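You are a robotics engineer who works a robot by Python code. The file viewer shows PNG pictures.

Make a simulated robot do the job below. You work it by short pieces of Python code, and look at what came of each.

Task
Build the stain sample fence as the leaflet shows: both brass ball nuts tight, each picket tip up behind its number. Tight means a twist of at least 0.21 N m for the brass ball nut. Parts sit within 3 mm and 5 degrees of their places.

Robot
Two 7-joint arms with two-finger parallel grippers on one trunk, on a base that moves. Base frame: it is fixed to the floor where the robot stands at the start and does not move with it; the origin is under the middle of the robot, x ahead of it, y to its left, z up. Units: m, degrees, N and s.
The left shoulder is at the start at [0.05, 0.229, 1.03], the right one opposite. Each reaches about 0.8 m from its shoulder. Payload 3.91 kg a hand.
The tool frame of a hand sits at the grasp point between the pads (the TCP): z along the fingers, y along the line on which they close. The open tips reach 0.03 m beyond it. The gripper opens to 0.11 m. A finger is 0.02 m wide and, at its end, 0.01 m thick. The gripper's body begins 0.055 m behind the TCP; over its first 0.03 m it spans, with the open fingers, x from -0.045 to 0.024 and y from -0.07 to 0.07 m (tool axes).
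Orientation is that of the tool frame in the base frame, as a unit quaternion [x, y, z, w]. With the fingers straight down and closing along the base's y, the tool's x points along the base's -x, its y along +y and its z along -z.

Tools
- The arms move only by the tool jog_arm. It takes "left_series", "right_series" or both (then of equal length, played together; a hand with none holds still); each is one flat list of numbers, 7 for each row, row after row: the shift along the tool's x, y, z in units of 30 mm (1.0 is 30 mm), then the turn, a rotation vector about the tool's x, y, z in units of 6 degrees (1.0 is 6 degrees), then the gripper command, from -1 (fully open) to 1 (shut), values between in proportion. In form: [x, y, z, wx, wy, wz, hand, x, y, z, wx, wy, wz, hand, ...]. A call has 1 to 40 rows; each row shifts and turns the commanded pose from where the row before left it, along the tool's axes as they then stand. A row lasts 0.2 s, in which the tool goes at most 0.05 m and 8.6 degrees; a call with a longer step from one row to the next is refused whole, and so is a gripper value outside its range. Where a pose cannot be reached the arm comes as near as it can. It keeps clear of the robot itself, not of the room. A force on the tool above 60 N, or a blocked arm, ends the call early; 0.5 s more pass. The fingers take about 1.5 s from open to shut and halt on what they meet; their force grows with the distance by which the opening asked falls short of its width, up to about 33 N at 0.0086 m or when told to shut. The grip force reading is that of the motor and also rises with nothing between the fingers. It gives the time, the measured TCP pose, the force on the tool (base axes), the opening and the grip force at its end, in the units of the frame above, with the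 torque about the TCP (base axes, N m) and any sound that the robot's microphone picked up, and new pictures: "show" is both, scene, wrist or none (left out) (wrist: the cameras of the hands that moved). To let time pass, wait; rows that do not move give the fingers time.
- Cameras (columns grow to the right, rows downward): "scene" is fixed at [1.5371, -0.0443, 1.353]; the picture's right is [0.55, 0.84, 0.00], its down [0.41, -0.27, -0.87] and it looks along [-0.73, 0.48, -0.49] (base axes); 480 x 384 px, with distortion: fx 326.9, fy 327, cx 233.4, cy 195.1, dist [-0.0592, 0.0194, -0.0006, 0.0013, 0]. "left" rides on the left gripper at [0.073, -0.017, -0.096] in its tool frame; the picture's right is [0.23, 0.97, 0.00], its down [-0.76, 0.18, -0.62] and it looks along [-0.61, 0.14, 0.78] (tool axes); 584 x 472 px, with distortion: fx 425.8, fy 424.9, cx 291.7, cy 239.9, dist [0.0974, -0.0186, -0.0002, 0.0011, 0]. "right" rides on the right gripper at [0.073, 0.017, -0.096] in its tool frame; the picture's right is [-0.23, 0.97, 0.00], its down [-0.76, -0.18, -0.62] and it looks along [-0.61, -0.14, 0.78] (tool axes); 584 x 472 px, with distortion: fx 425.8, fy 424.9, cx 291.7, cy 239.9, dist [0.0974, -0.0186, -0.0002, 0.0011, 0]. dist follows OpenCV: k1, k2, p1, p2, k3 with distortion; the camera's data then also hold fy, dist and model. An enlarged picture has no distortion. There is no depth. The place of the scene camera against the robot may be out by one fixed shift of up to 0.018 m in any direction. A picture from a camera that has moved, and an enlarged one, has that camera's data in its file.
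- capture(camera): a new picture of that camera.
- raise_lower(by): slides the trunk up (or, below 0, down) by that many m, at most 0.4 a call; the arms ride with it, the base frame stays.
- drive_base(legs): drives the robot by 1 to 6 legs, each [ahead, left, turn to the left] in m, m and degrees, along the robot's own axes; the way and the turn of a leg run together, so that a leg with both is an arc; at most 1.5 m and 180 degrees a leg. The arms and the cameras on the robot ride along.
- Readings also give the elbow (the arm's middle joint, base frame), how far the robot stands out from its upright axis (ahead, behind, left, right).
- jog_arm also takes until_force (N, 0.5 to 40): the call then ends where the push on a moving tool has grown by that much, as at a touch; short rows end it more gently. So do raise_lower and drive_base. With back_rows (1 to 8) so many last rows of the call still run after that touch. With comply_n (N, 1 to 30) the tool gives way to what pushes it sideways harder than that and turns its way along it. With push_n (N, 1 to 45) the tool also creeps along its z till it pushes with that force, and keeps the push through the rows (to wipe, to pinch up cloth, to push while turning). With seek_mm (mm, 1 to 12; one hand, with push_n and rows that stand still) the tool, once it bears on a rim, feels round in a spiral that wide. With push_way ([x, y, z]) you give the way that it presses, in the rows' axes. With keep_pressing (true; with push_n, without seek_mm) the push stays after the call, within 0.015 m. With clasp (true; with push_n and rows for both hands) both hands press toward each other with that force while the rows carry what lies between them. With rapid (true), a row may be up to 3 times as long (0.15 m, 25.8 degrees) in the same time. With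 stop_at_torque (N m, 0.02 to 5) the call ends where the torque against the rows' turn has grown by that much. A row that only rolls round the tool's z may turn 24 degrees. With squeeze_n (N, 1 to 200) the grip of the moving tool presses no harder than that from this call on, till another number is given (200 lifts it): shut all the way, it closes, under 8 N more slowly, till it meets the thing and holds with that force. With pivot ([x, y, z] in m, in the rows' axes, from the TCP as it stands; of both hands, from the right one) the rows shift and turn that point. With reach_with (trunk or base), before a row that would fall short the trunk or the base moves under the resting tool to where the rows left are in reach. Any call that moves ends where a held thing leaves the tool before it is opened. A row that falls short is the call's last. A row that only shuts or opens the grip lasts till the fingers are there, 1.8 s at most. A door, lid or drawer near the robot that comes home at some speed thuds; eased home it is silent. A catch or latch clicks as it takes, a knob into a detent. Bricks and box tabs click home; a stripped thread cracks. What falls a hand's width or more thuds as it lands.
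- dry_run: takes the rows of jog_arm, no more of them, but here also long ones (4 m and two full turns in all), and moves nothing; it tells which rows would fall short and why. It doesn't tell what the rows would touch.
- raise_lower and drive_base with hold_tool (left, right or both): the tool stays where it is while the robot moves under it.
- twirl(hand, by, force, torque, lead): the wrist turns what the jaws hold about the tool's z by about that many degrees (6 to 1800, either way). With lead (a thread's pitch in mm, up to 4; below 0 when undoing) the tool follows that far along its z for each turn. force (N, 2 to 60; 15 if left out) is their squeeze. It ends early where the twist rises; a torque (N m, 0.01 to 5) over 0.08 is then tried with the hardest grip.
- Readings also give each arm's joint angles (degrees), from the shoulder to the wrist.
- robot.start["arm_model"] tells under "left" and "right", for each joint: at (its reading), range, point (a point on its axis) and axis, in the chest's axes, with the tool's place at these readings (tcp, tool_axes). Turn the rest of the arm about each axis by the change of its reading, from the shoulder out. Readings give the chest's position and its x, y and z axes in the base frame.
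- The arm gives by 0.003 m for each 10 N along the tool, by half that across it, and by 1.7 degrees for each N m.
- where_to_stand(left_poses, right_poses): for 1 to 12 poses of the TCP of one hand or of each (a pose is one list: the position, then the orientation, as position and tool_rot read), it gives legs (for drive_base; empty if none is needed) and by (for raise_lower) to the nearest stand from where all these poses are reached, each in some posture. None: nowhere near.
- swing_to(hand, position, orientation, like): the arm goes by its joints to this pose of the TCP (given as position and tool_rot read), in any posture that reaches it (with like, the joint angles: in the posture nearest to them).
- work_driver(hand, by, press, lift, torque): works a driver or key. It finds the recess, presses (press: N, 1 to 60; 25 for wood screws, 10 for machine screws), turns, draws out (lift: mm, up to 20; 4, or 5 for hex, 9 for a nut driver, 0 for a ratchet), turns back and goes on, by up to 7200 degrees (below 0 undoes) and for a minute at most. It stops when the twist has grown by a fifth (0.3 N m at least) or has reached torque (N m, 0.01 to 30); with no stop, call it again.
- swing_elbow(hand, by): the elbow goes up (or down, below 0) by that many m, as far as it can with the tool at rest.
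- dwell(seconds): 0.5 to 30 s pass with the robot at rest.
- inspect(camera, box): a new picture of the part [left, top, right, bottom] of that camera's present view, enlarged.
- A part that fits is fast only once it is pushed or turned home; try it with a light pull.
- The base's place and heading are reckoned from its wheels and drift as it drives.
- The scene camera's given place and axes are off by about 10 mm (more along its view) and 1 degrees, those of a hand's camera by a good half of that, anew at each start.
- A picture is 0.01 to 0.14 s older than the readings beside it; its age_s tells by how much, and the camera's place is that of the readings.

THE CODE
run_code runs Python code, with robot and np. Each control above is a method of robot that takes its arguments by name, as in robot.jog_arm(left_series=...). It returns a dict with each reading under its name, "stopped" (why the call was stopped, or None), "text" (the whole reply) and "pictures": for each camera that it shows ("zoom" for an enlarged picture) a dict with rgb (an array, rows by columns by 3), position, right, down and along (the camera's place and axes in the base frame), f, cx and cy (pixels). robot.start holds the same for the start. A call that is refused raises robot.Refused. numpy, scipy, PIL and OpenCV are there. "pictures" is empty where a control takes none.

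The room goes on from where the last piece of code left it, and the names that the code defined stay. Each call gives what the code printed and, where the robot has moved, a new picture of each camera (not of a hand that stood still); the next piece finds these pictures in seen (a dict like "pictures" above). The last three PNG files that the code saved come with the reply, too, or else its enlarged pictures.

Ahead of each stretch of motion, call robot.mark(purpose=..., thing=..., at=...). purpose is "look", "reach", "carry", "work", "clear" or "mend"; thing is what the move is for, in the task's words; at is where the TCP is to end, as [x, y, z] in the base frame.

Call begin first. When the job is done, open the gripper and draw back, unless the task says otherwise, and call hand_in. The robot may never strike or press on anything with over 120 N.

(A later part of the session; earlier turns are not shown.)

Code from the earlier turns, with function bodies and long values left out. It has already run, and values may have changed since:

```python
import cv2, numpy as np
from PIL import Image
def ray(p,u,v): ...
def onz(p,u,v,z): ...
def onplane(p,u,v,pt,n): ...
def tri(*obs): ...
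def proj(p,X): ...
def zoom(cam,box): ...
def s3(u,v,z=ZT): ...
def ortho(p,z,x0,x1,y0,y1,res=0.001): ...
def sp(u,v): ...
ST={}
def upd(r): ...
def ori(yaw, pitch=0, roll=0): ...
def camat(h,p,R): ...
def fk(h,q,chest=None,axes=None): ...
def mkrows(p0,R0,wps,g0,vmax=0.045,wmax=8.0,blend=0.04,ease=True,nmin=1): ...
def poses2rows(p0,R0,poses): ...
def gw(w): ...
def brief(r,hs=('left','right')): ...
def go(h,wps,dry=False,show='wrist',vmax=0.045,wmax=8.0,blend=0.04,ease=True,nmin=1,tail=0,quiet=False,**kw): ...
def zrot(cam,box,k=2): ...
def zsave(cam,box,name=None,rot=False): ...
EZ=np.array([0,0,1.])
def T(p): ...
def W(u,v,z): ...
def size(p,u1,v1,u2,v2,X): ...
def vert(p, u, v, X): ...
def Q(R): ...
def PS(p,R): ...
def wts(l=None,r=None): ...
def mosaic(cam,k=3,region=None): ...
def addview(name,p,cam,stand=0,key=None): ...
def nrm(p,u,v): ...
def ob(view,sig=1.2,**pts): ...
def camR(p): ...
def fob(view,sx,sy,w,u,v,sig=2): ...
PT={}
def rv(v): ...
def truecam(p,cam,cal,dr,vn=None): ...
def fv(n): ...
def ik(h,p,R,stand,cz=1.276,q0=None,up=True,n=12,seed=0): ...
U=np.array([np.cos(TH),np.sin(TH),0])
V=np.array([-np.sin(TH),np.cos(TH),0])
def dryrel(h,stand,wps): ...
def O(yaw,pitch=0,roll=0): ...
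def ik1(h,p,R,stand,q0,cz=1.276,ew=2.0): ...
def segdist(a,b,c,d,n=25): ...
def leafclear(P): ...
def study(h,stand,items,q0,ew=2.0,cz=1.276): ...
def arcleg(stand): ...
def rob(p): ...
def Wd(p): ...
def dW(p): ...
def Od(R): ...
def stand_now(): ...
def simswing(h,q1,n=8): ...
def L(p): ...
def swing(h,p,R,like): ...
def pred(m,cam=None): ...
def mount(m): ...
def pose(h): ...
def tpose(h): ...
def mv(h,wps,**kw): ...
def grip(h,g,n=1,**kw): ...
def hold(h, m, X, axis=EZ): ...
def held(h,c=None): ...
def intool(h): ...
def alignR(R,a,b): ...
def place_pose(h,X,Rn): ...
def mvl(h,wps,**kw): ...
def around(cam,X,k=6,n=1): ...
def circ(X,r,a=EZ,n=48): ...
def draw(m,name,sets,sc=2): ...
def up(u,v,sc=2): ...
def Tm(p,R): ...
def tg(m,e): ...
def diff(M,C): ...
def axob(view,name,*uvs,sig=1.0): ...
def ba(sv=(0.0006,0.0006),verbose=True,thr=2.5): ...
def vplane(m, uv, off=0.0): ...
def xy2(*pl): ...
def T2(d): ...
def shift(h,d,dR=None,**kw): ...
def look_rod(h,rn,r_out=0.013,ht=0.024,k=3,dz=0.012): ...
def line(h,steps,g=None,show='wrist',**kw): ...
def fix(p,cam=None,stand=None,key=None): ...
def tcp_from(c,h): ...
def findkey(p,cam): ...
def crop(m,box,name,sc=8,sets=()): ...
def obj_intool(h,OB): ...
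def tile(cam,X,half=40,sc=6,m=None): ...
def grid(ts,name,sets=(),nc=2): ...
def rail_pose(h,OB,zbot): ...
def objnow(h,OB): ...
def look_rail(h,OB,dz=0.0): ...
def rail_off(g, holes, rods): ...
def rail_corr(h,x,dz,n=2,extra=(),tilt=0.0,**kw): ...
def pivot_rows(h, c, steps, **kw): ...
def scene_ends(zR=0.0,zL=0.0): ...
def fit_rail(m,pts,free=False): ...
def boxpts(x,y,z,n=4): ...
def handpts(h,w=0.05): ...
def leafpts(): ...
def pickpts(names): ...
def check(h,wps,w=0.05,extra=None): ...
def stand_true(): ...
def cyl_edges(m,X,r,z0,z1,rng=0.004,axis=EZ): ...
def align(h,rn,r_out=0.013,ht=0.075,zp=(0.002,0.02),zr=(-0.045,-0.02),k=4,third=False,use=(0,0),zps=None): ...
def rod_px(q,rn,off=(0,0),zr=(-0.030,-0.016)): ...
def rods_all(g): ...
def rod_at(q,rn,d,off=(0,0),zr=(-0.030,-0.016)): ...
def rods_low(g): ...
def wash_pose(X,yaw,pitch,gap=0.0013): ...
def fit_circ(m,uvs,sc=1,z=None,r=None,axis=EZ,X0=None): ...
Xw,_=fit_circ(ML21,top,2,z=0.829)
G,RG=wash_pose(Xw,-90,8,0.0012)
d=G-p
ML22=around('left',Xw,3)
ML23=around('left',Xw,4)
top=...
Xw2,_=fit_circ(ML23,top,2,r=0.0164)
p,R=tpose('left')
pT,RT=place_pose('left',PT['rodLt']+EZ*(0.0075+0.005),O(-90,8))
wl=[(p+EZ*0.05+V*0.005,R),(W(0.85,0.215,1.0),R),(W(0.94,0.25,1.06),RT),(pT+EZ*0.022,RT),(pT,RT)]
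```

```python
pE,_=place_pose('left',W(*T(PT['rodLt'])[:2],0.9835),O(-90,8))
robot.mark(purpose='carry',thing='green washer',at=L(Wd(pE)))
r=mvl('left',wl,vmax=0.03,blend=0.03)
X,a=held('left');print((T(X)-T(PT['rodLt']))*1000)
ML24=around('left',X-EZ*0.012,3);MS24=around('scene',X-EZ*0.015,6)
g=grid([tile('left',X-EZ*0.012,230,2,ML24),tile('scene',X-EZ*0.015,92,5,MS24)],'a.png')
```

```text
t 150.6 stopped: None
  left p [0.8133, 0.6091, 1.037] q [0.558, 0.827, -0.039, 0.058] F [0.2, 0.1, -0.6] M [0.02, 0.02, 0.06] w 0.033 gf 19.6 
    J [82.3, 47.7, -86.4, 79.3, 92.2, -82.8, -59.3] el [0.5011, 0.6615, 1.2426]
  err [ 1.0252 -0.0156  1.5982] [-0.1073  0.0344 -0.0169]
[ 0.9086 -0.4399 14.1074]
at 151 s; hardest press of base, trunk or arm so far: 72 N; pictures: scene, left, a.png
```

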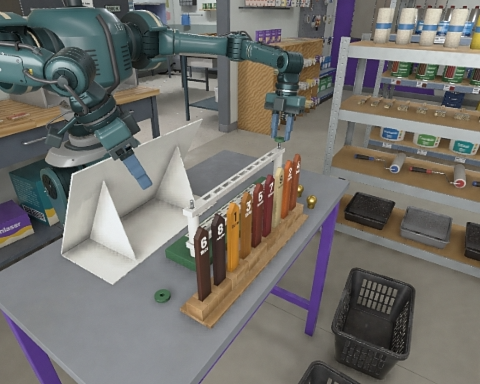

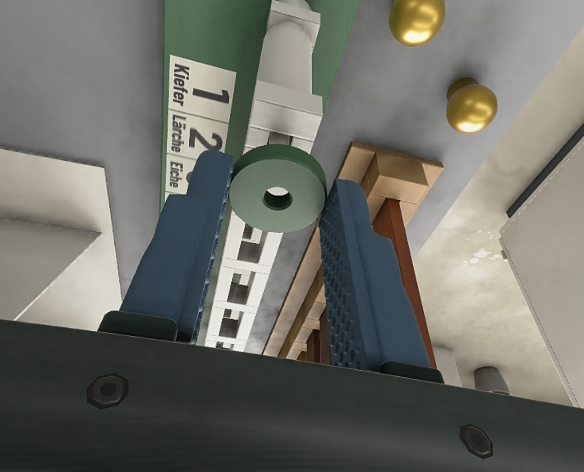

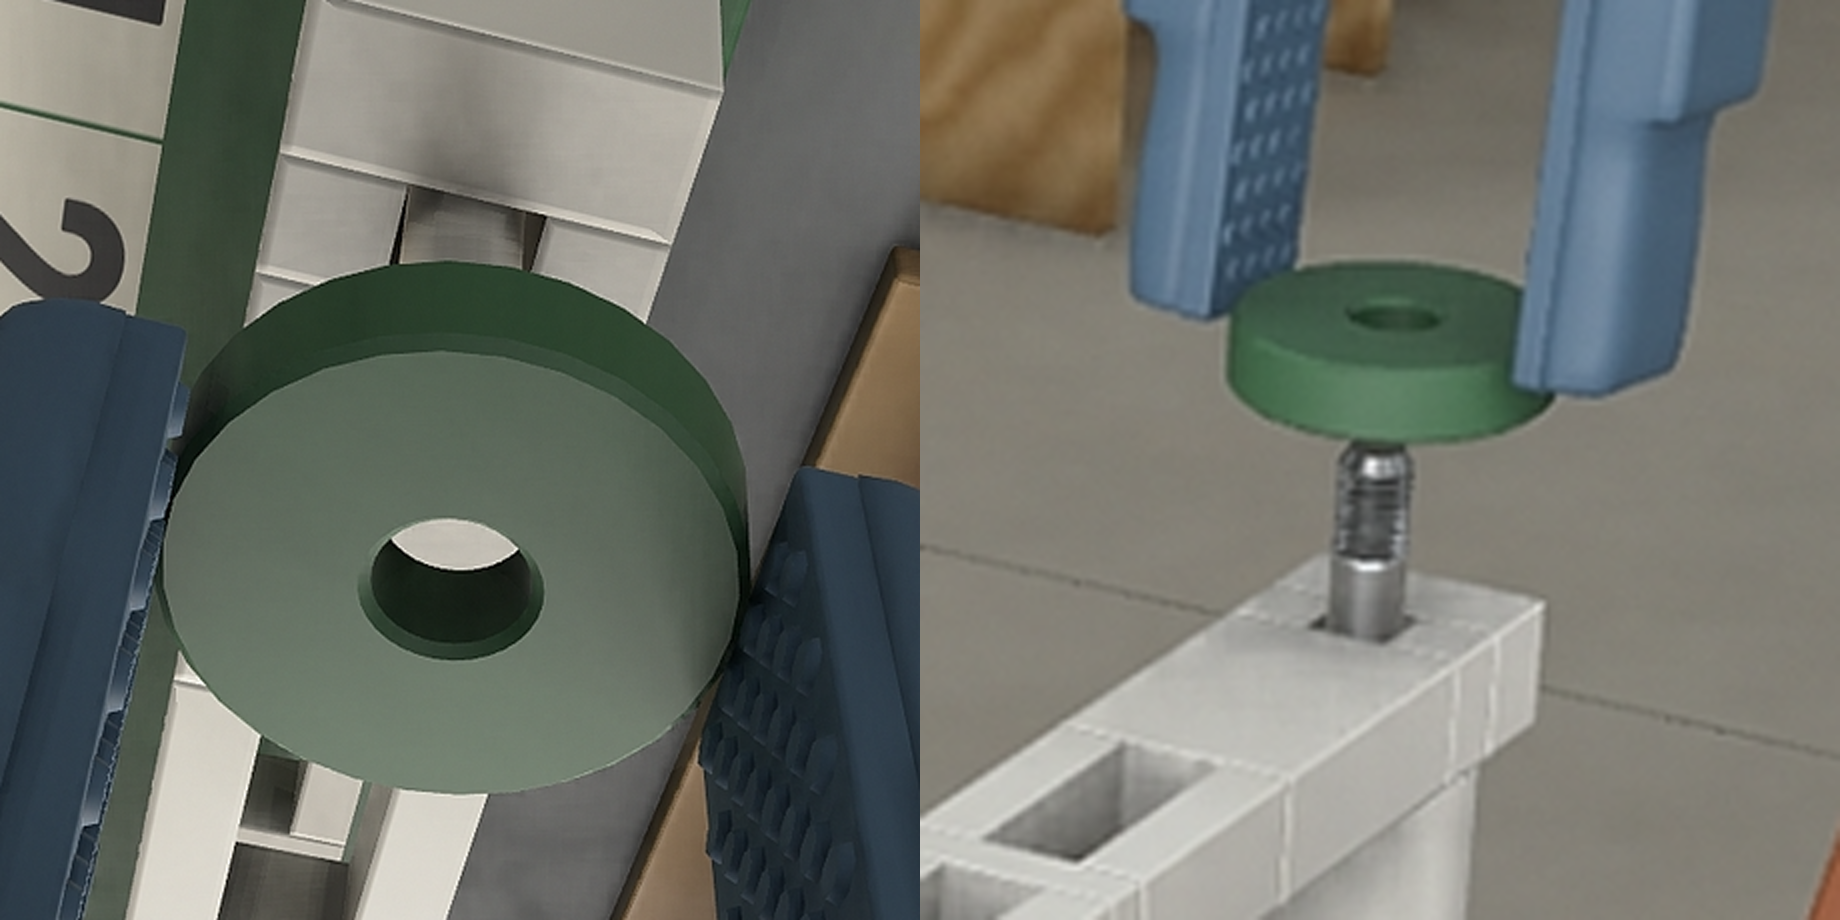

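```python
def pray(f,uv):
    d=camR(f)@np.array([(uv[0]-f['cx'])/f['f'],(uv[1]-f['cy'])/f['f'],1]);return d/np.linalg.norm(d)
def relfit(items):
    # items: (view, nominal ref point, ref pixel, part pixel, weight); every camera is shifted so that its ref ray meets the nominal point
    A_=np.zeros((3,3));b_=np.zeros(3);rs=[]
    for m,Xr,uvr,uvp,w in items:
        f=fix(m);o=np.array(f['position']);d=pray(f,uvr);o2=Xr-d*((Xr-o)@d);dp=pray(f,uvp);M=np.eye(3)-np.outer(dp,dp);A_+=w*M;b_+=w*M@o2;rs.append((M,o2))
    X=np.linalg.solve(A_,b_);print('  res mm',[round(float(np.linalg.norm(M@(X-o2))*1000),2) for M,o2 in rs]);return X
RL=PT['rodLt'].copy();RL[2]=0.9762
top=[(165,540),(178,490),(208,440),(260,396),(320,367),(385,354),(440,351),(505,355),(565,372),(625,400),(678,445),(718,500),(737,560),(738,600),(700,700),(620,758),(540,785),(450,794),(360,780),(280,747),(215,692),(175,620)]
Xh,_=fit_circ(g[0],top,1,r=0.0164);print(T(Xh-X)*1000)
uvh=proj(fix(g[0]),Xh)[0]
Xp=relfit([(g[0],RL+0.004*V,(478,200),uvh,2),(g[1],RL,(1366,623.5),(1394.5,315),1)]);print((T(Xp)-T(PT['rodLt']))*1000)
```

```text
centre [0.9819 0.2539 1.0104] r 16.4 rms 0.098
[-0.0359  0.3506  0.3423]
  res mm [0.06, 0.12]
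[ 0.9664 -0.2492 14.1433]
at 151 s; hardest press of base, trunk or arm so far: 72 N; pictures: none, as the robot has not moved
```

```python
def look_w(h,dz=0.008):
    X,a=held(h);print('model',(T(X)-T(PT['rodLt' if h=='left' else 'rodRt']))*1000)
    return grid([tile(h,X-EZ*dz,230,2,around(h,X-EZ*dz,3)),tile('scene',X-EZ*dz,92,5,around('scene',X-EZ*dz,6))],'a.png')
r=line('left',[-0.0009*U+0.0001*V-0.003*EZ,-0.005*EZ,-0.0045*EZ],until_force=3,show='none')
g=look_w('left')
```

```text
t 151.6 stopped: None
  left p [0.8097, 0.6113, 1.0251] q [0.557, 0.828, -0.039, 0.058] F [-0.7, 0.6, -0.1] M [-0.01, 0.03, 0.04] w 0.033 gf 19.7 
    J [82.5, 47.9, -88.9, 79.5, 92.8, -80.5, -59.4] el [0.5028, 0.6661, 1.2415]
  moved [ -1.6   1.6 -13. ] asked [ -0.9   0.1 -12.5] at [0.9804 0.2611 1.0242]
model [-0.6673  1.1068  1.1483]
at 152 s; hardest press of base, trunk or arm so far: 72 N; pictures: scene, left, a.png
```

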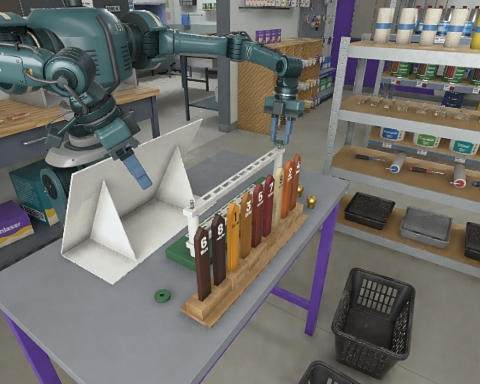

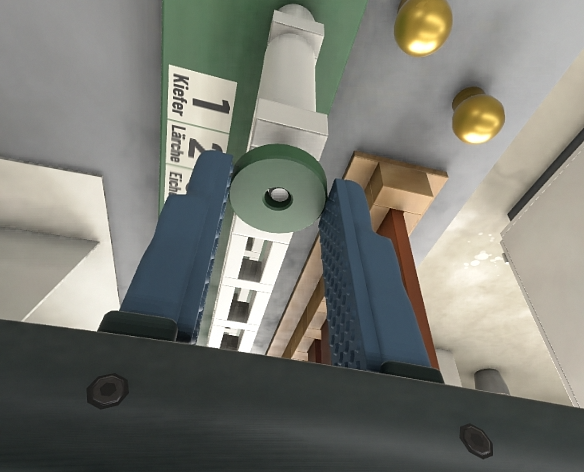

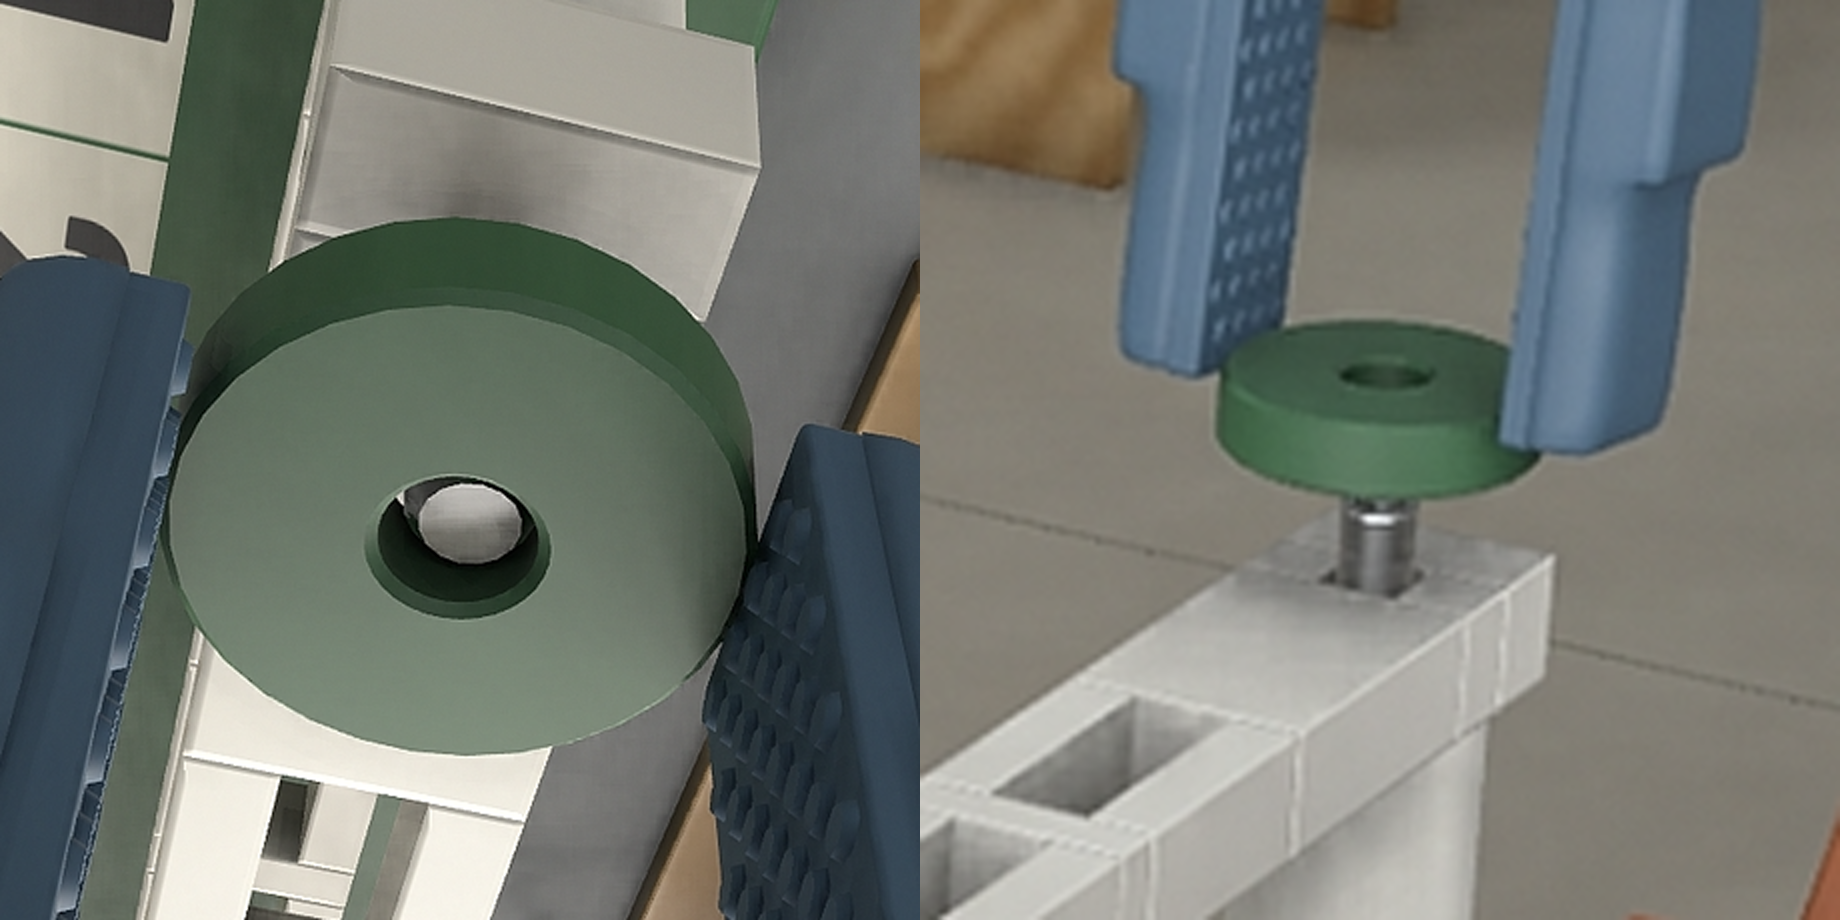

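```python
top=[(170,510),(183,445),(215,395),(265,350),(325,322),(390,308),(450,305),(510,310),(570,328),(630,357),(685,402),(722,455),(742,515),(743,555),(705,660),(625,718),(545,747),(460,755),(365,740),(285,705),(220,648),(182,580)]
Xh,_=fit_circ(g[0],top,1,r=0.0164);uvh=proj(fix(g[0]),Xh)[0];print(uvh)
Xp=relfit([(g[0],PT['rodLt'],(470,523),uvh,2),(g[1],RL,(1376.5,578.5),(1387.5,373),1)]);print((T(Xp)-T(PT['rodLt']))*1000)
```

```text
centre [0.9803 0.256  0.9981] r 16.4 rms 0.148
[456.2429 547.7669]
  res mm [0.06, 0.12]
[-0.6532  0.2131  2.6255]
at 152 s; hardest press of base, trunk or arm so far: 72 N; pictures: none, as the robot has not moved
```

```python
r=line('left',[0.00055*U-0.0002*V-0.002*EZ,-0.003*EZ,-0.004*EZ,-0.004*EZ,-0.0025*EZ],until_force=3,show='none')
g=look_w('left')
```

```text
t 153.4 stopped: stopped in row 5 (left hand): the force on the tool changed by as much as was asked; the commanded pose now lies on the row's line, as far along as the tool got
  left p [0.8115, 0.6101, 1.0104] q [0.558, 0.827, -0.039, 0.058] F [-0.7, -0.5, 0.9] M [-0.03, 0.02, 0.02] w 0.033 gf 20.0 
    J [81.0, 47.3, -89.0, 78.5, 92.1, -79.2, -59.8] el [0.5065, 0.6604, 1.2356]
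  moved [  1.7  -1.3 -14.6] asked [  0.6  -0.2 -15.5] at [0.982  0.2599 1.0097]
model [  1.0498  -0.1658 -13.4211]
at 153 s; hardest press of base, trunk or arm so far: 72 N; pictures: scene, left, a.png
```

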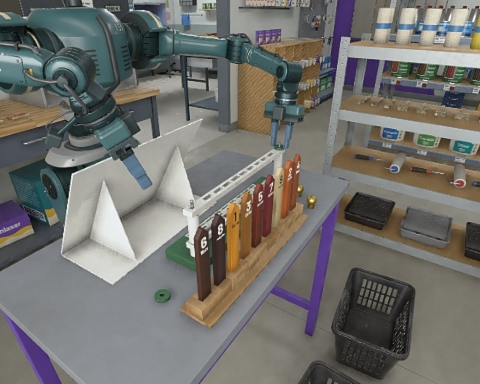

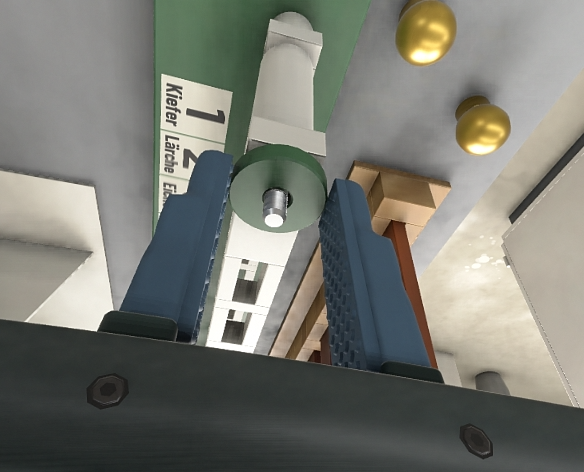

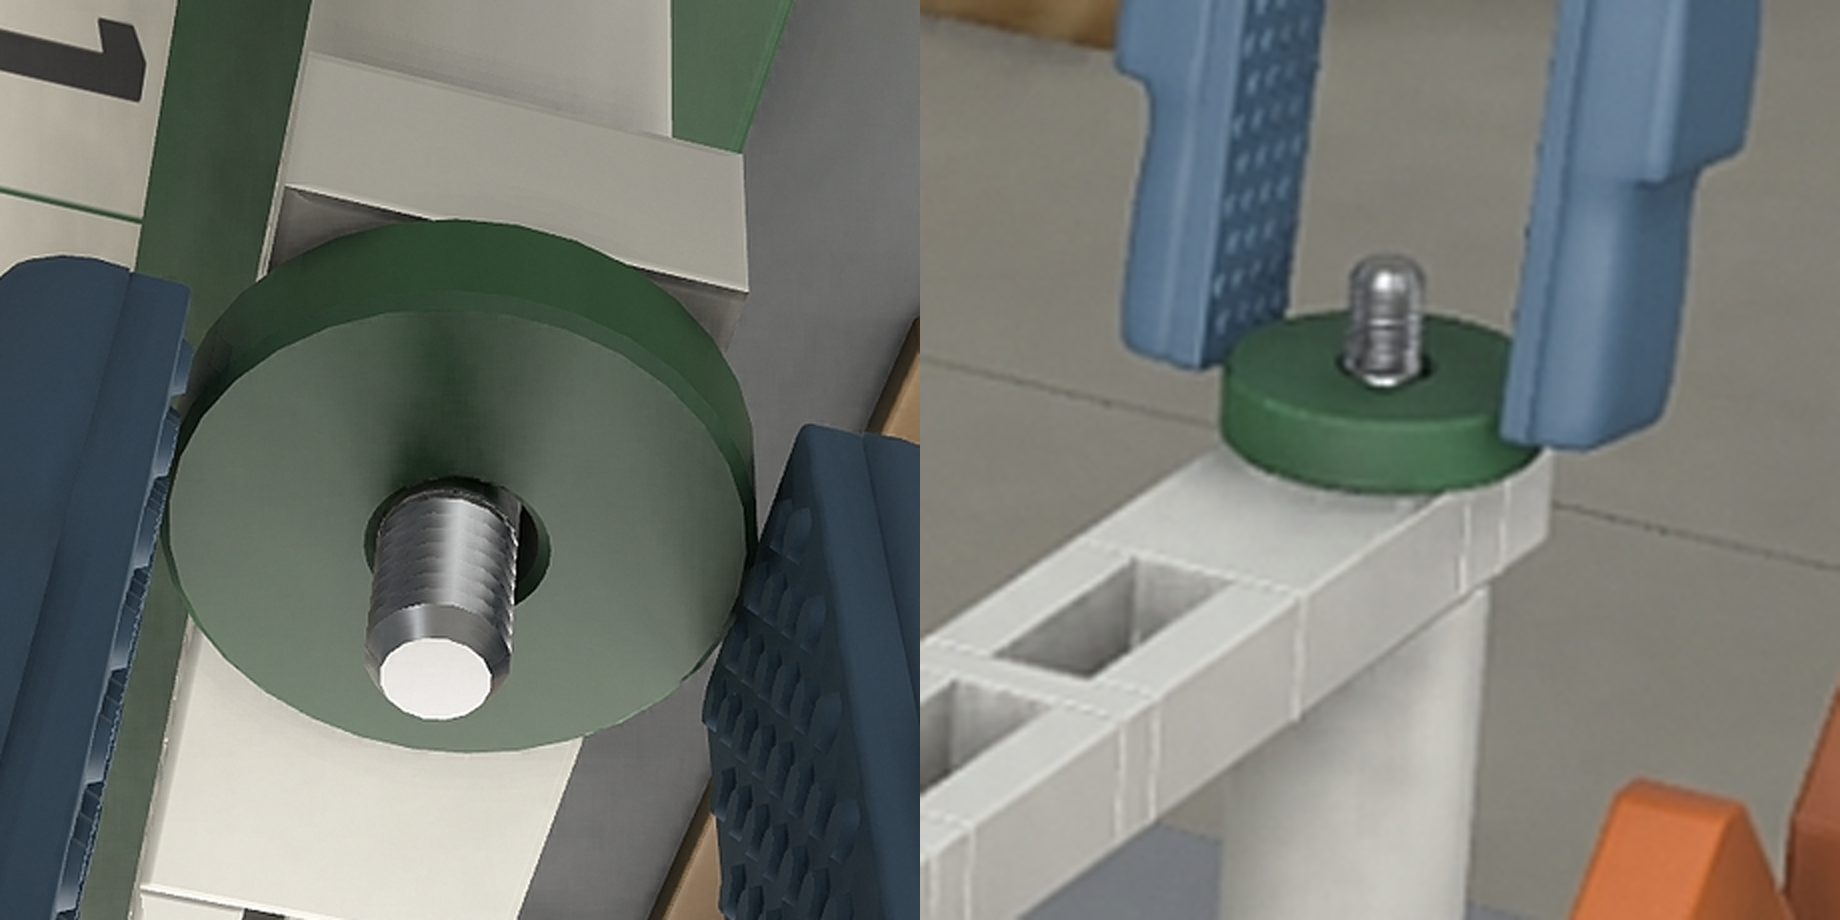

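```python
ML25=mosaic('left',4,(370,0,540,180))
draw(ML25,'a.png',[(np.array([PT['nut1'],PT['nut2']]),(255,0,0)),(circ(PT['nut1'],0.016),(255,0,0)),(circ(PT['nut2'],0.016),(0,0,255))],2)
print(T(PT['nut1']),T(PT['nut2']));print(robot.start['text'][:3000])
```

```text
[1.1145 0.2271 0.8464] [1.0525 0.2724 0.8464]
time: 0.0
left_position: [0.3595, 0.383, 1.0973]
left_tool_rot: [-0.001, 1.0, 0.001, 0.0]
left_wrist_force: [0.0, 0.3, -0.4]
left_moment: [-0.01, 0.04, -0.01]
left_width: 0.11
left_finger_force: 0.1
left_joint angles: [-5.9, 124.1, 28.3, 97.9, 127.4, -102.8, 22.8]
left_elbow: [0.0846, 0.4804, 1.2101]
right_position: [0.2863, 0.0321, 1.0991]
right_tool_rot: [0.0, 1.0, -0.001, 0.001]
right_wrist_force: [-0.5, 0.3, 0.0]
right_moment: [0.04, 0.0, 0.02]
right_width: 0.1099
right_finger_force: 0.1
right_joint angles: [111.5, 3.6, -61.3, 96.2, -62.8, 115.2, -75.7]
right_elbow: [0.3346, -0.2322, 1.1539]
trunk travel left (down, up): [-0.25, 0.253]
robot x, y, heading: [-0.003, -0.0024, 0.1]
stands out: [0.405, 0.295, 0.552, 0.295]
chest position: [-0.0005, 0.0008, 1.0296]
chest axes: [[1.0, 0.0, 0.0], [0.0, 1.0, 0.0], [0.0, 0.0, 1.0]]
at 153 s; hardest press of base, trunk or arm so far: 72 N; pictures: a.png
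```

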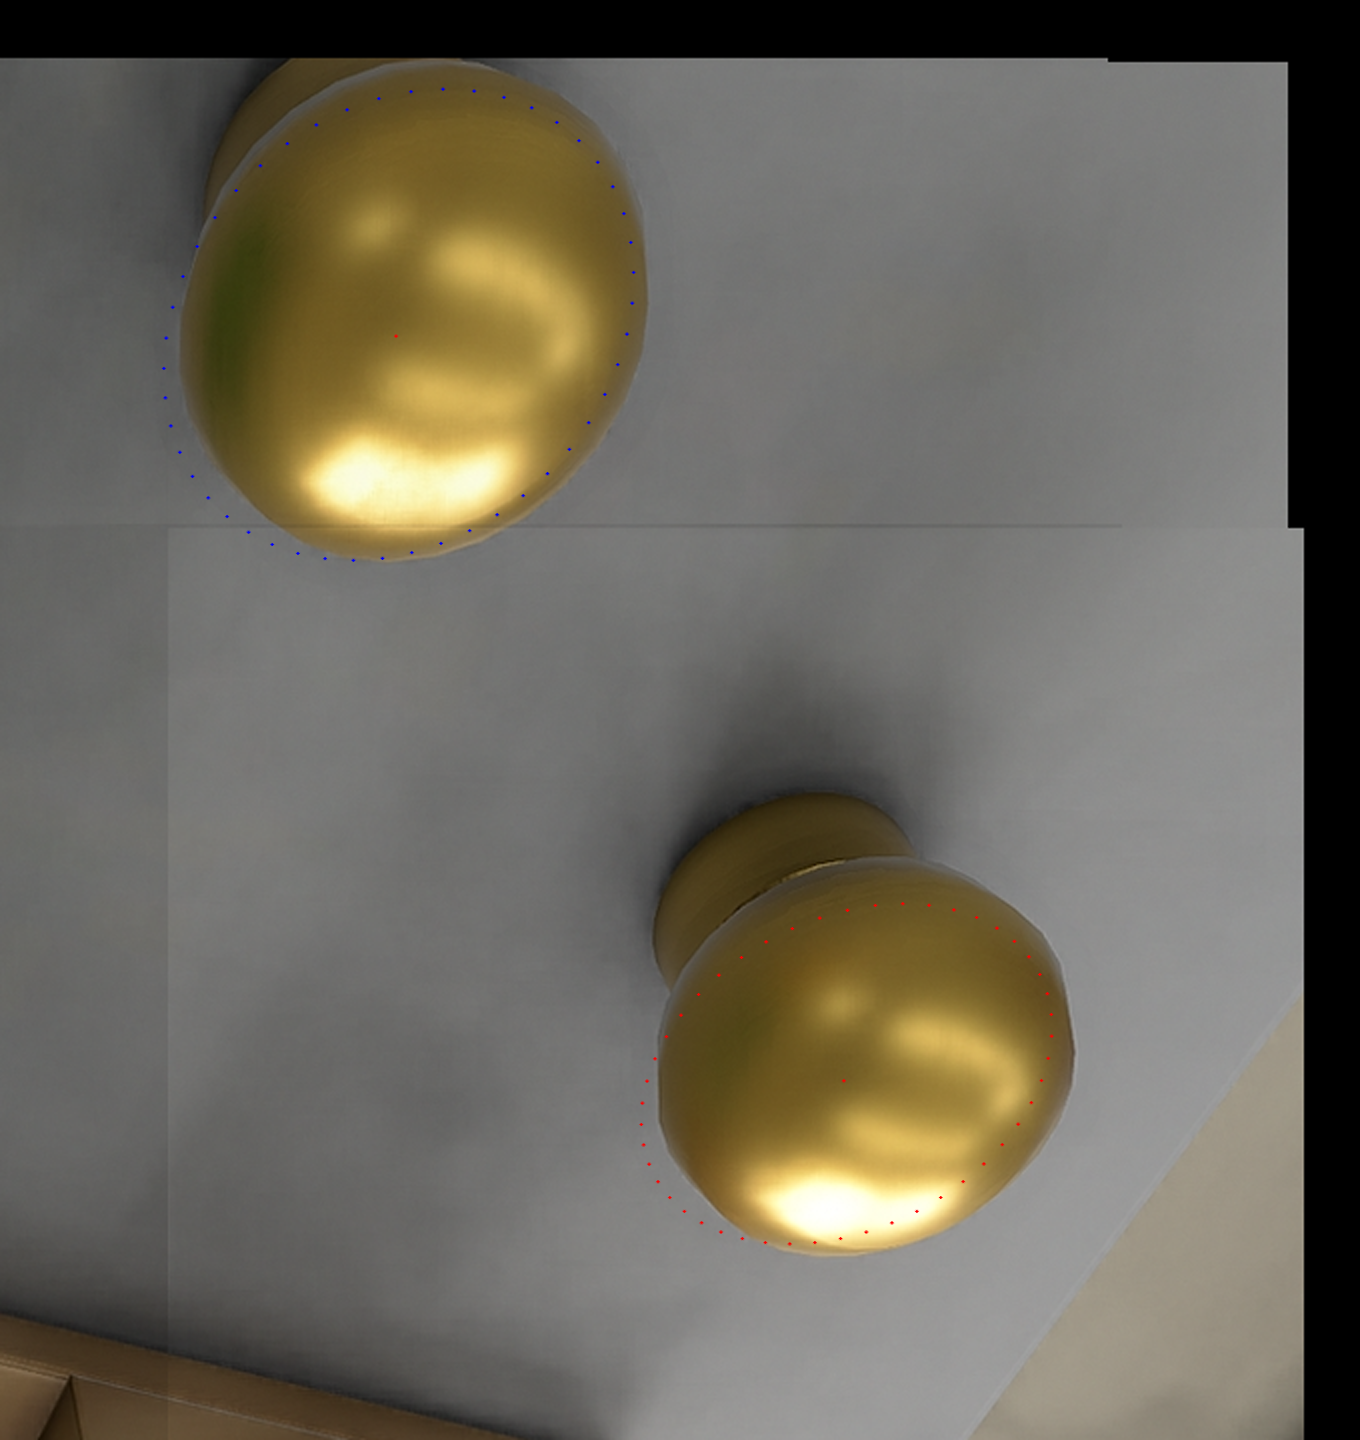

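```python
pl,Rl=tpose('left')
robot.mark(purpose='clear',thing='green washer',at=L(Wd(pl+EZ*0.085)))
r=grip('left',gw(0.048),show='none')
r=mvl('left',[(pl+EZ*0.085,O(-90,0),gw(0.055))],vmax=0.035,show='none')
pr,Rr=tpose('right')
G,RG=wash_pose(PT['washR'],70,18);z=RG.apply([0,0,1])
wr=[(W(0.965,-0.32,1.0),RG),(G-z*0.07,RG),(G-z*0.04,RG)]
check('right',wr,0.06);mv('right',wr,dry=True)
MS25=around('scene',PT['washR'],6);draw(MS25,'a.png',[(circ(PT['washR'],0.0164),(255,0,0))],2)
```

```text
t 153.9 stopped: None
  left p [0.8131, 0.6091, 1.0097] q [0.558, 0.827, -0.039, 0.058] F [-0.3, -1.0, -0.2] M [0.03, 0.0, -0.01] w 0.0479 gf 0.0 
    J [81.0, 47.1, -89.0, 78.4, 92.1, -79.2, -59.8] el [0.5065, 0.6604, 1.2356]
t 155.5 stopped: None
  left p [0.8119, 0.6099, 1.0967] q [0.559, 0.829, 0.001, 0.001] F [0.5, 0.2, 0.2] M [0.03, 0.0, -0.01] w 0.0549 gf 0.0 
    J [90.3, 45.5, -87.5, 80.9, 89.8, -92.5, -54.6] el [0.515, 0.6571, 1.2709]
  err [ 0.4145 -0.5474  1.1719] [-0.0738 -0.191   0.0375]
{'hand_leaf': 0.038, 'arm_leaf': 0.048, 'hand_rack': 0.054, 'table': 0.04, 'err': 0.001, 'reach': 0.52} q [  83.   45. -117.   71.  114.  -46.  -56.] el [ 0.724 -0.457  1.231]
7 rows; every row is in reach
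at 156 s; hardest press of base, trunk or arm so far: 72 N; pictures: scene, left, a.png
```

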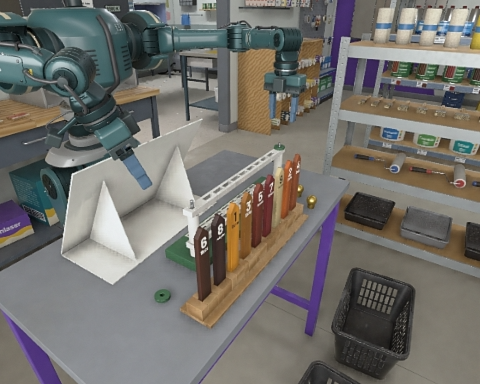

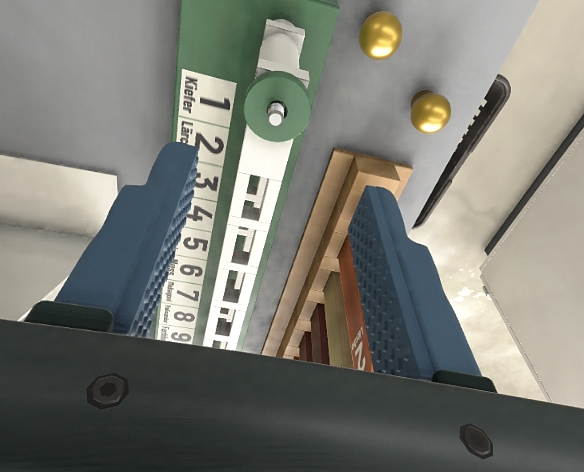

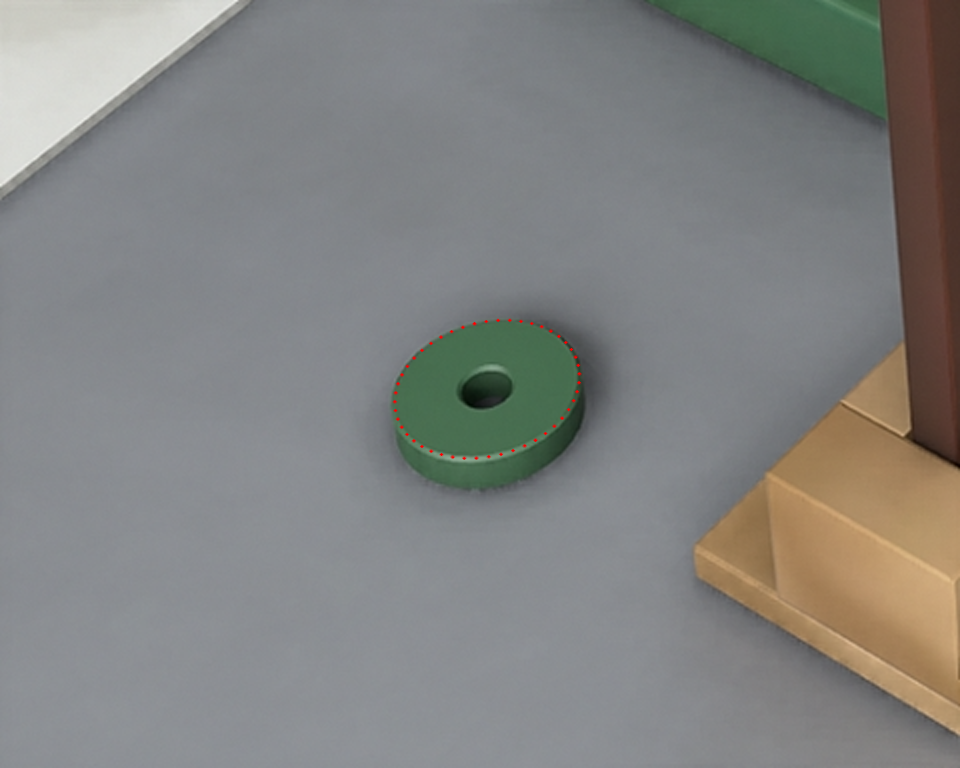

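```python
ML26=mosaic('left',4,(150,0,470,360))
def wash_pose(X,yaw,pitch,gap=0.0012,xo=0.003,zt=0.8207):
    R=O(yaw,pitch);tip=np.array([X[0],X[1],zt+gap+(0.01-xo)*abs(np.sin(np.radians(pitch)))])
    return tip+EZ*0.002-R.apply([xo,0,0.028]),R
G,RG=wash_pose(PT['washR'],70,16);z=RG.apply([0,0,1])
robot.mark(purpose='reach',thing='green washer',at=L(Wd(G)))
wr=[(W(0.965,-0.32,1.0),RG),(G-z*0.06,RG),(G-z*0.03,RG)]
r=mvl('right',wr,vmax=0.035,blend=0.03)
MR18=around('right',PT['washR'],4);draw(MR18,'a.png',[(circ(PT['washR'],0.0164),(255,0,0))],2)
check('right',[(G,RG)],0.05)
```

```text
t 157.7 stopped: None
  right p [1.0304, 0.0882, 0.883] q [0.713, -0.687, -0.1, -0.097] F [0.5, 0.2, 0.4] M [-0.03, -0.01, 0.02] w 0.0596 gf 0.1 
    J [81.1, 43.2, -116.1, 68.7, 111.3, -47.0, -54.0] el [0.845, -0.1386, 1.2256]
  err [ 0.1971 -0.8097  1.1783] [ 0.2204 -0.054   0.0547]
{'hand_leaf': 0.086, 'arm_leaf': 0.024, 'hand_rack': 0.039, 'table': 0.002, 'err': 0.001, 'reach': 0.537} q [  77.   40. -116.   64.  112.  -45.  -55.] el [ 0.739 -0.433  1.206]
at 158 s; hardest press of base, trunk or arm so far: 72 N; pictures: scene, right, a.png
```

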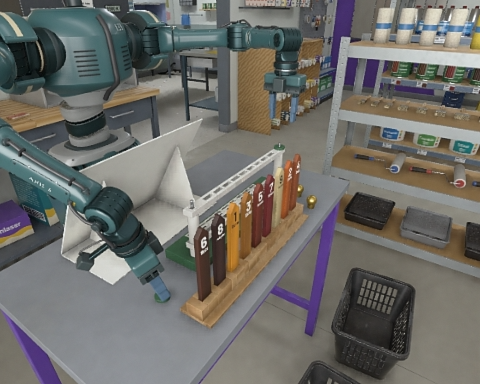

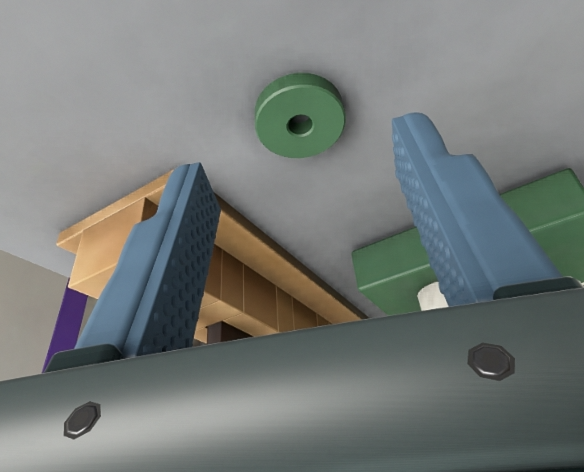

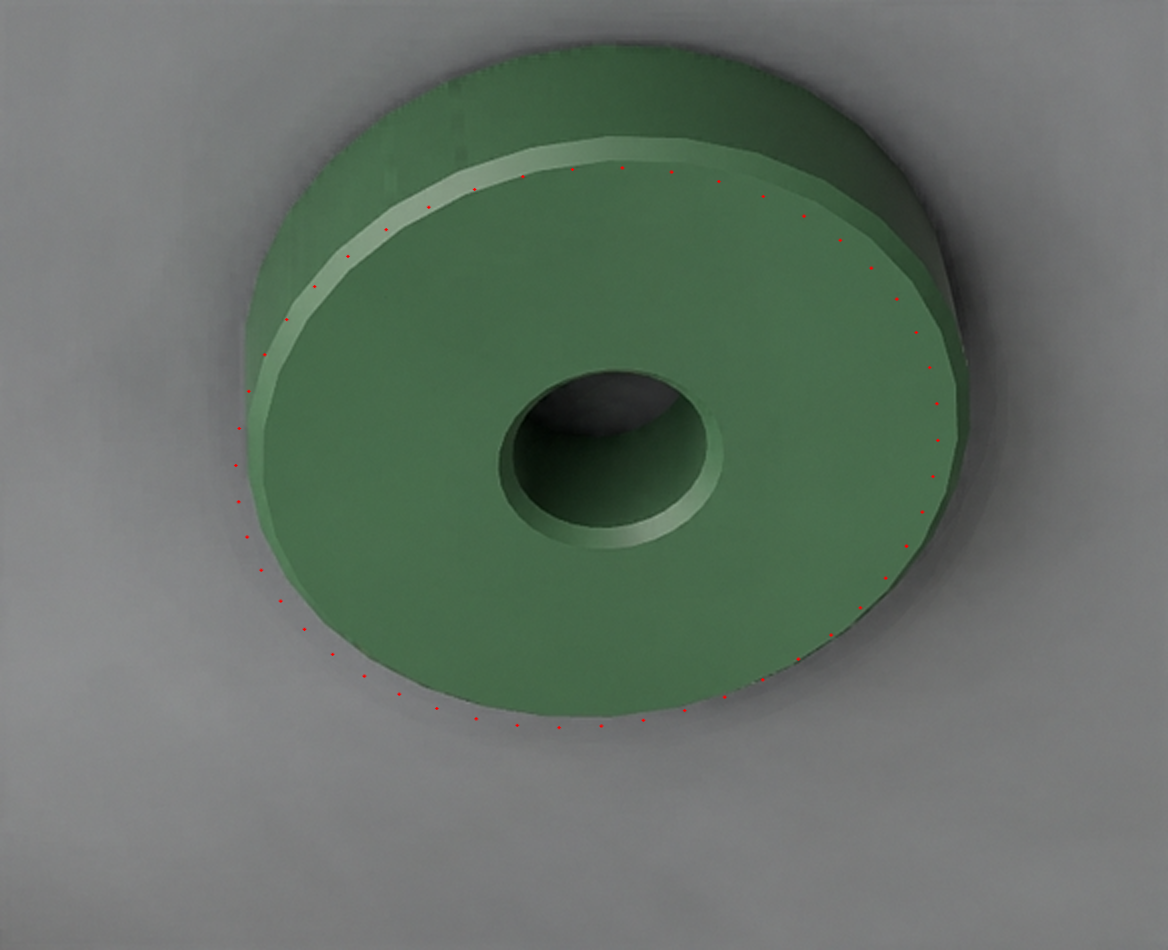

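```python
top=[(263,470),(266,425),(280,372),(308,318),(350,270),(405,225),(470,190),(540,168),(610,160),(685,162),(752,176),(815,203),(870,240),(912,285),(941,332),(956,385),(957,440),(945,495),(920,547),(880,595),(825,640),(760,680),(685,704),(610,716),(540,713),(475,701),(420,682),(365,655),(322,617),(290,575),(270,525)]
Xw,_=fit_circ(MR18,top,2,z=0.829)
Xw2,_=fit_circ(MR18,top,2,r=0.0164)
p,R=tpose('right');print(T(p),R.inv().apply(Xw2-p))
MS26=around('scene',PT['washR']+EZ*0.025,6);tips=np.array([p+R.apply([sx*0.01,sy*0.0298,0.03]) for sx in(-1,1) for sy in(-1,1)])
draw(MS26,'a.png',[(circ(Xw2,0.0164),(255,0,0)),(tips,(255,255,0))],2)
```

```text
centre [ 0.9892 -0.2915  0.829 ] r 16.24 rms 0.085
centre [ 0.9897 -0.2906  0.8278] r 16.4 rms 0.086
[ 0.9857 -0.3049  0.8836] [0.0014 0.0012 0.0577]
at 158 s; hardest press of base, trunk or arm so far: 72 N; pictures: a.png
```

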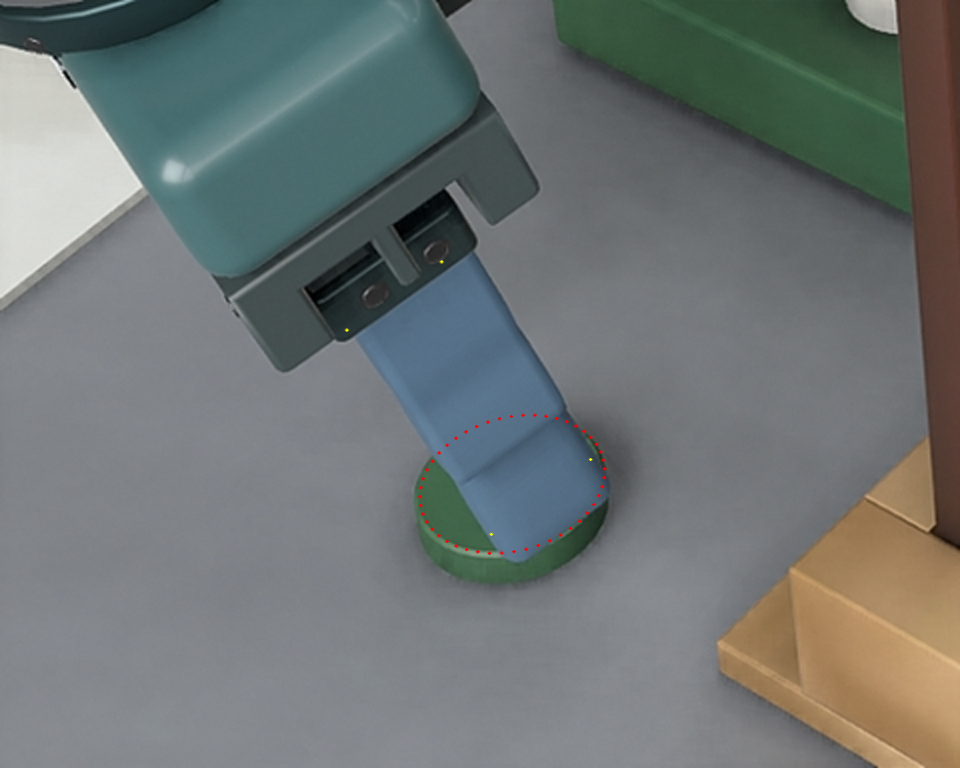

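```python
d=R.apply(R.inv().apply(Xw2-p)-[0.003,0,0.025])
r=line('right',[d*0.35,d*0.4,d*0.18,d*0.07],g=[gw(0.056),gw(0.052),gw(0.048),gw(0.046)],show='none')
print(ST['right_wrist_force'])
if abs(ST['right_wrist_force'][2])<3: r=grip('right',1,squeeze_n=20)
MR19=around('right',Xw2,3);draw(MR19,'a.png',[],2)
```

```text
t 159.3 stopped: None
  right p [1.0284, 0.0989, 0.8507] q [0.713, -0.686, -0.102, -0.099] F [0.0, -0.5, 1.2] M [-0.01, -0.03, -0.01] w 0.0467 gf 0.1 
    J [77.5, 39.3, -116.8, 63.9, 113.2, -44.2, -55.9] el [0.8445, -0.1223, 1.207]
  moved [  3.7  10.2 -31.8] asked [  2.5  10.4 -31. ] at [ 0.9894 -0.2946  0.8518]
[0.0, -0.5, 1.2]
t 160.0 stopped: None
  right p [1.0284, 0.0989, 0.8507] q [0.713, -0.686, -0.102, -0.099] F [0.2, 0.3, 0.3] M [0.0, -0.03, -0.02] w 0.0324 gf 13.4 
    J [77.5, 39.3, -116.8, 63.9, 113.2, -44.2, -55.9] el [0.8445, -0.1223, 1.207]
at 160 s; hardest press of base, trunk or arm so far: 72 N; pictures: scene, right, a.png
```

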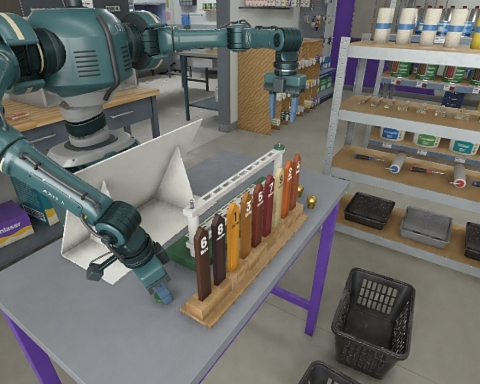

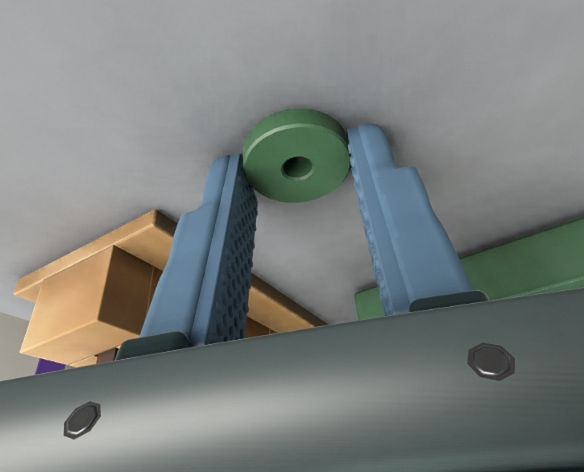

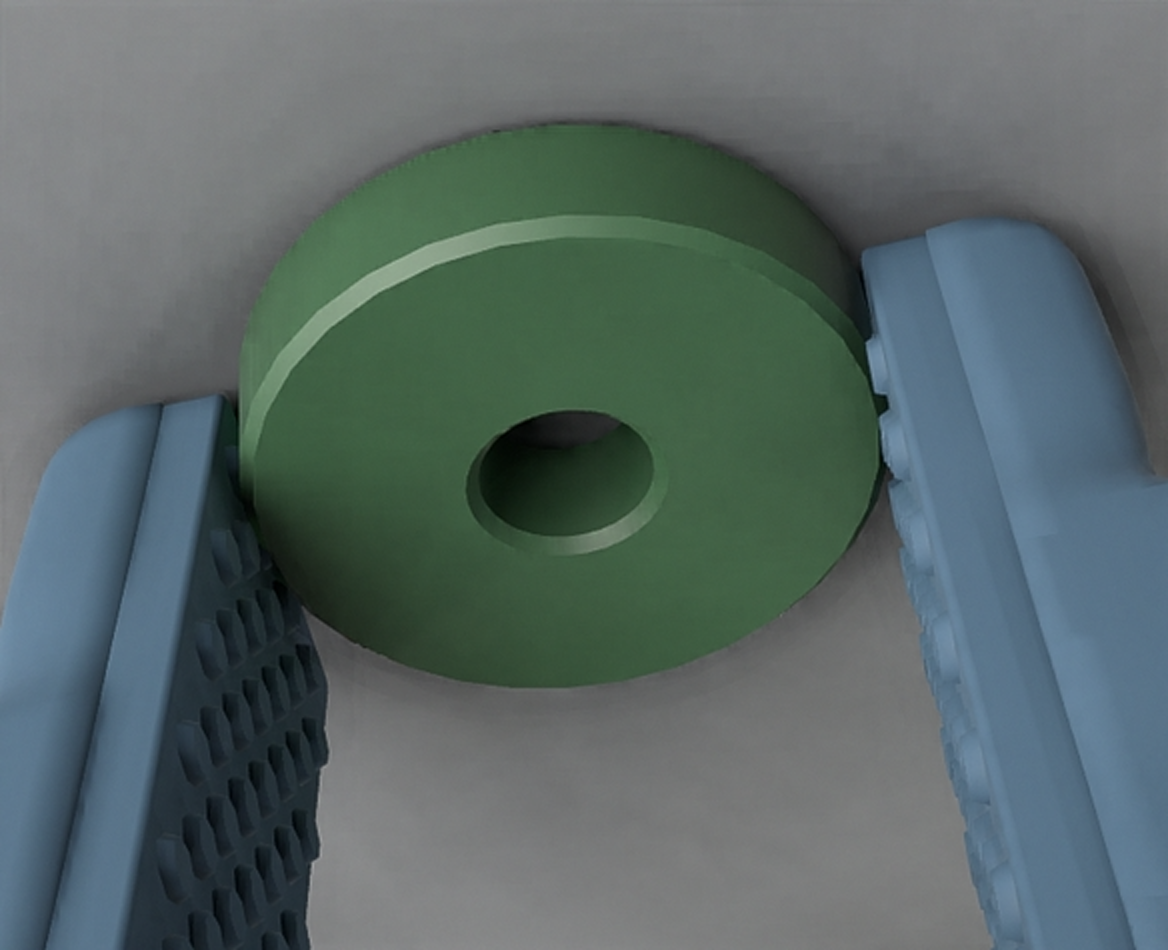

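```python
top=[(254,480),(260,440),(280,392),(318,342),(372,297),(440,263),(510,244),(580,236),(650,241),(715,256),(775,281),(822,315),(858,360),(876,410),(878,460),(864,515),(835,567),(785,615),(720,654),(640,679),(560,688),(485,683),(410,666),(350,640),(300,600),(268,550)]
Xw2,_=fit_circ(MR19,top,2,r=0.0164)
hold('right',MR19,Xw2);print(intool('right'))
p,R=tpose('right')
pT,RT=place_pose('right',PT['rodRt']+EZ*(0.008+0.005),O(70,16));print(T(pT))
wr=[(p+EZ*0.06-V*0.005,R),(W(0.982,-0.285,1.03),R),(pT+EZ*0.03-V*0.03,RT),(pT+EZ*0.018,RT),(pT,RT)]
check('right',wr,0.034)
pE,_=place_pose('right',W(*T(PT['rodRt'])[:2],0.984),O(70,16))
robot.mark(purpose='carry',thing='green washer',at=L(Wd(pE)))
r=mvl('right',wr,vmax=0.03,blend=0.025)
g=look_w('right',0.012)
```

```text
centre [ 0.9907 -0.291   0.8283] r 16.4 rms 0.102
(array([0.0029, 0.    , 0.0237]), array([-0.2801,  0.0007, -0.96  ]))
[ 0.9787 -0.1684  1.0325]
{'hand_leaf': 0.071, 'arm_leaf': 0.027, 'hand_rack': 0.038, 'table': 0.009, 'err': 0.001, 'reach': 0.536} q [ 101.   36. -117.   87.  108.  -56.  -26.] el [ 0.755 -0.415  1.312]
t 163.0 stopped: None
  right p [0.9698, 0.2115, 1.0317] q [0.713, -0.686, -0.101, -0.099] F [0.8, 0.7, 0.8] M [0.03, 0.01, 0.03] w 0.0308 gf 19.5 
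    J [101.3, 35.8, -117.1, 87.7, 107.7, -55.3, -25.4] el [0.8571, -0.0996, 1.313]
  err [-1.5414 -0.5901  0.1616] [-0.0076 -0.2267  0.1095]
model [-1.572  -0.0041 13.1605]
at 163 s; hardest press of base, trunk or arm so far: 72 N; pictures: scene, right, a.png
```

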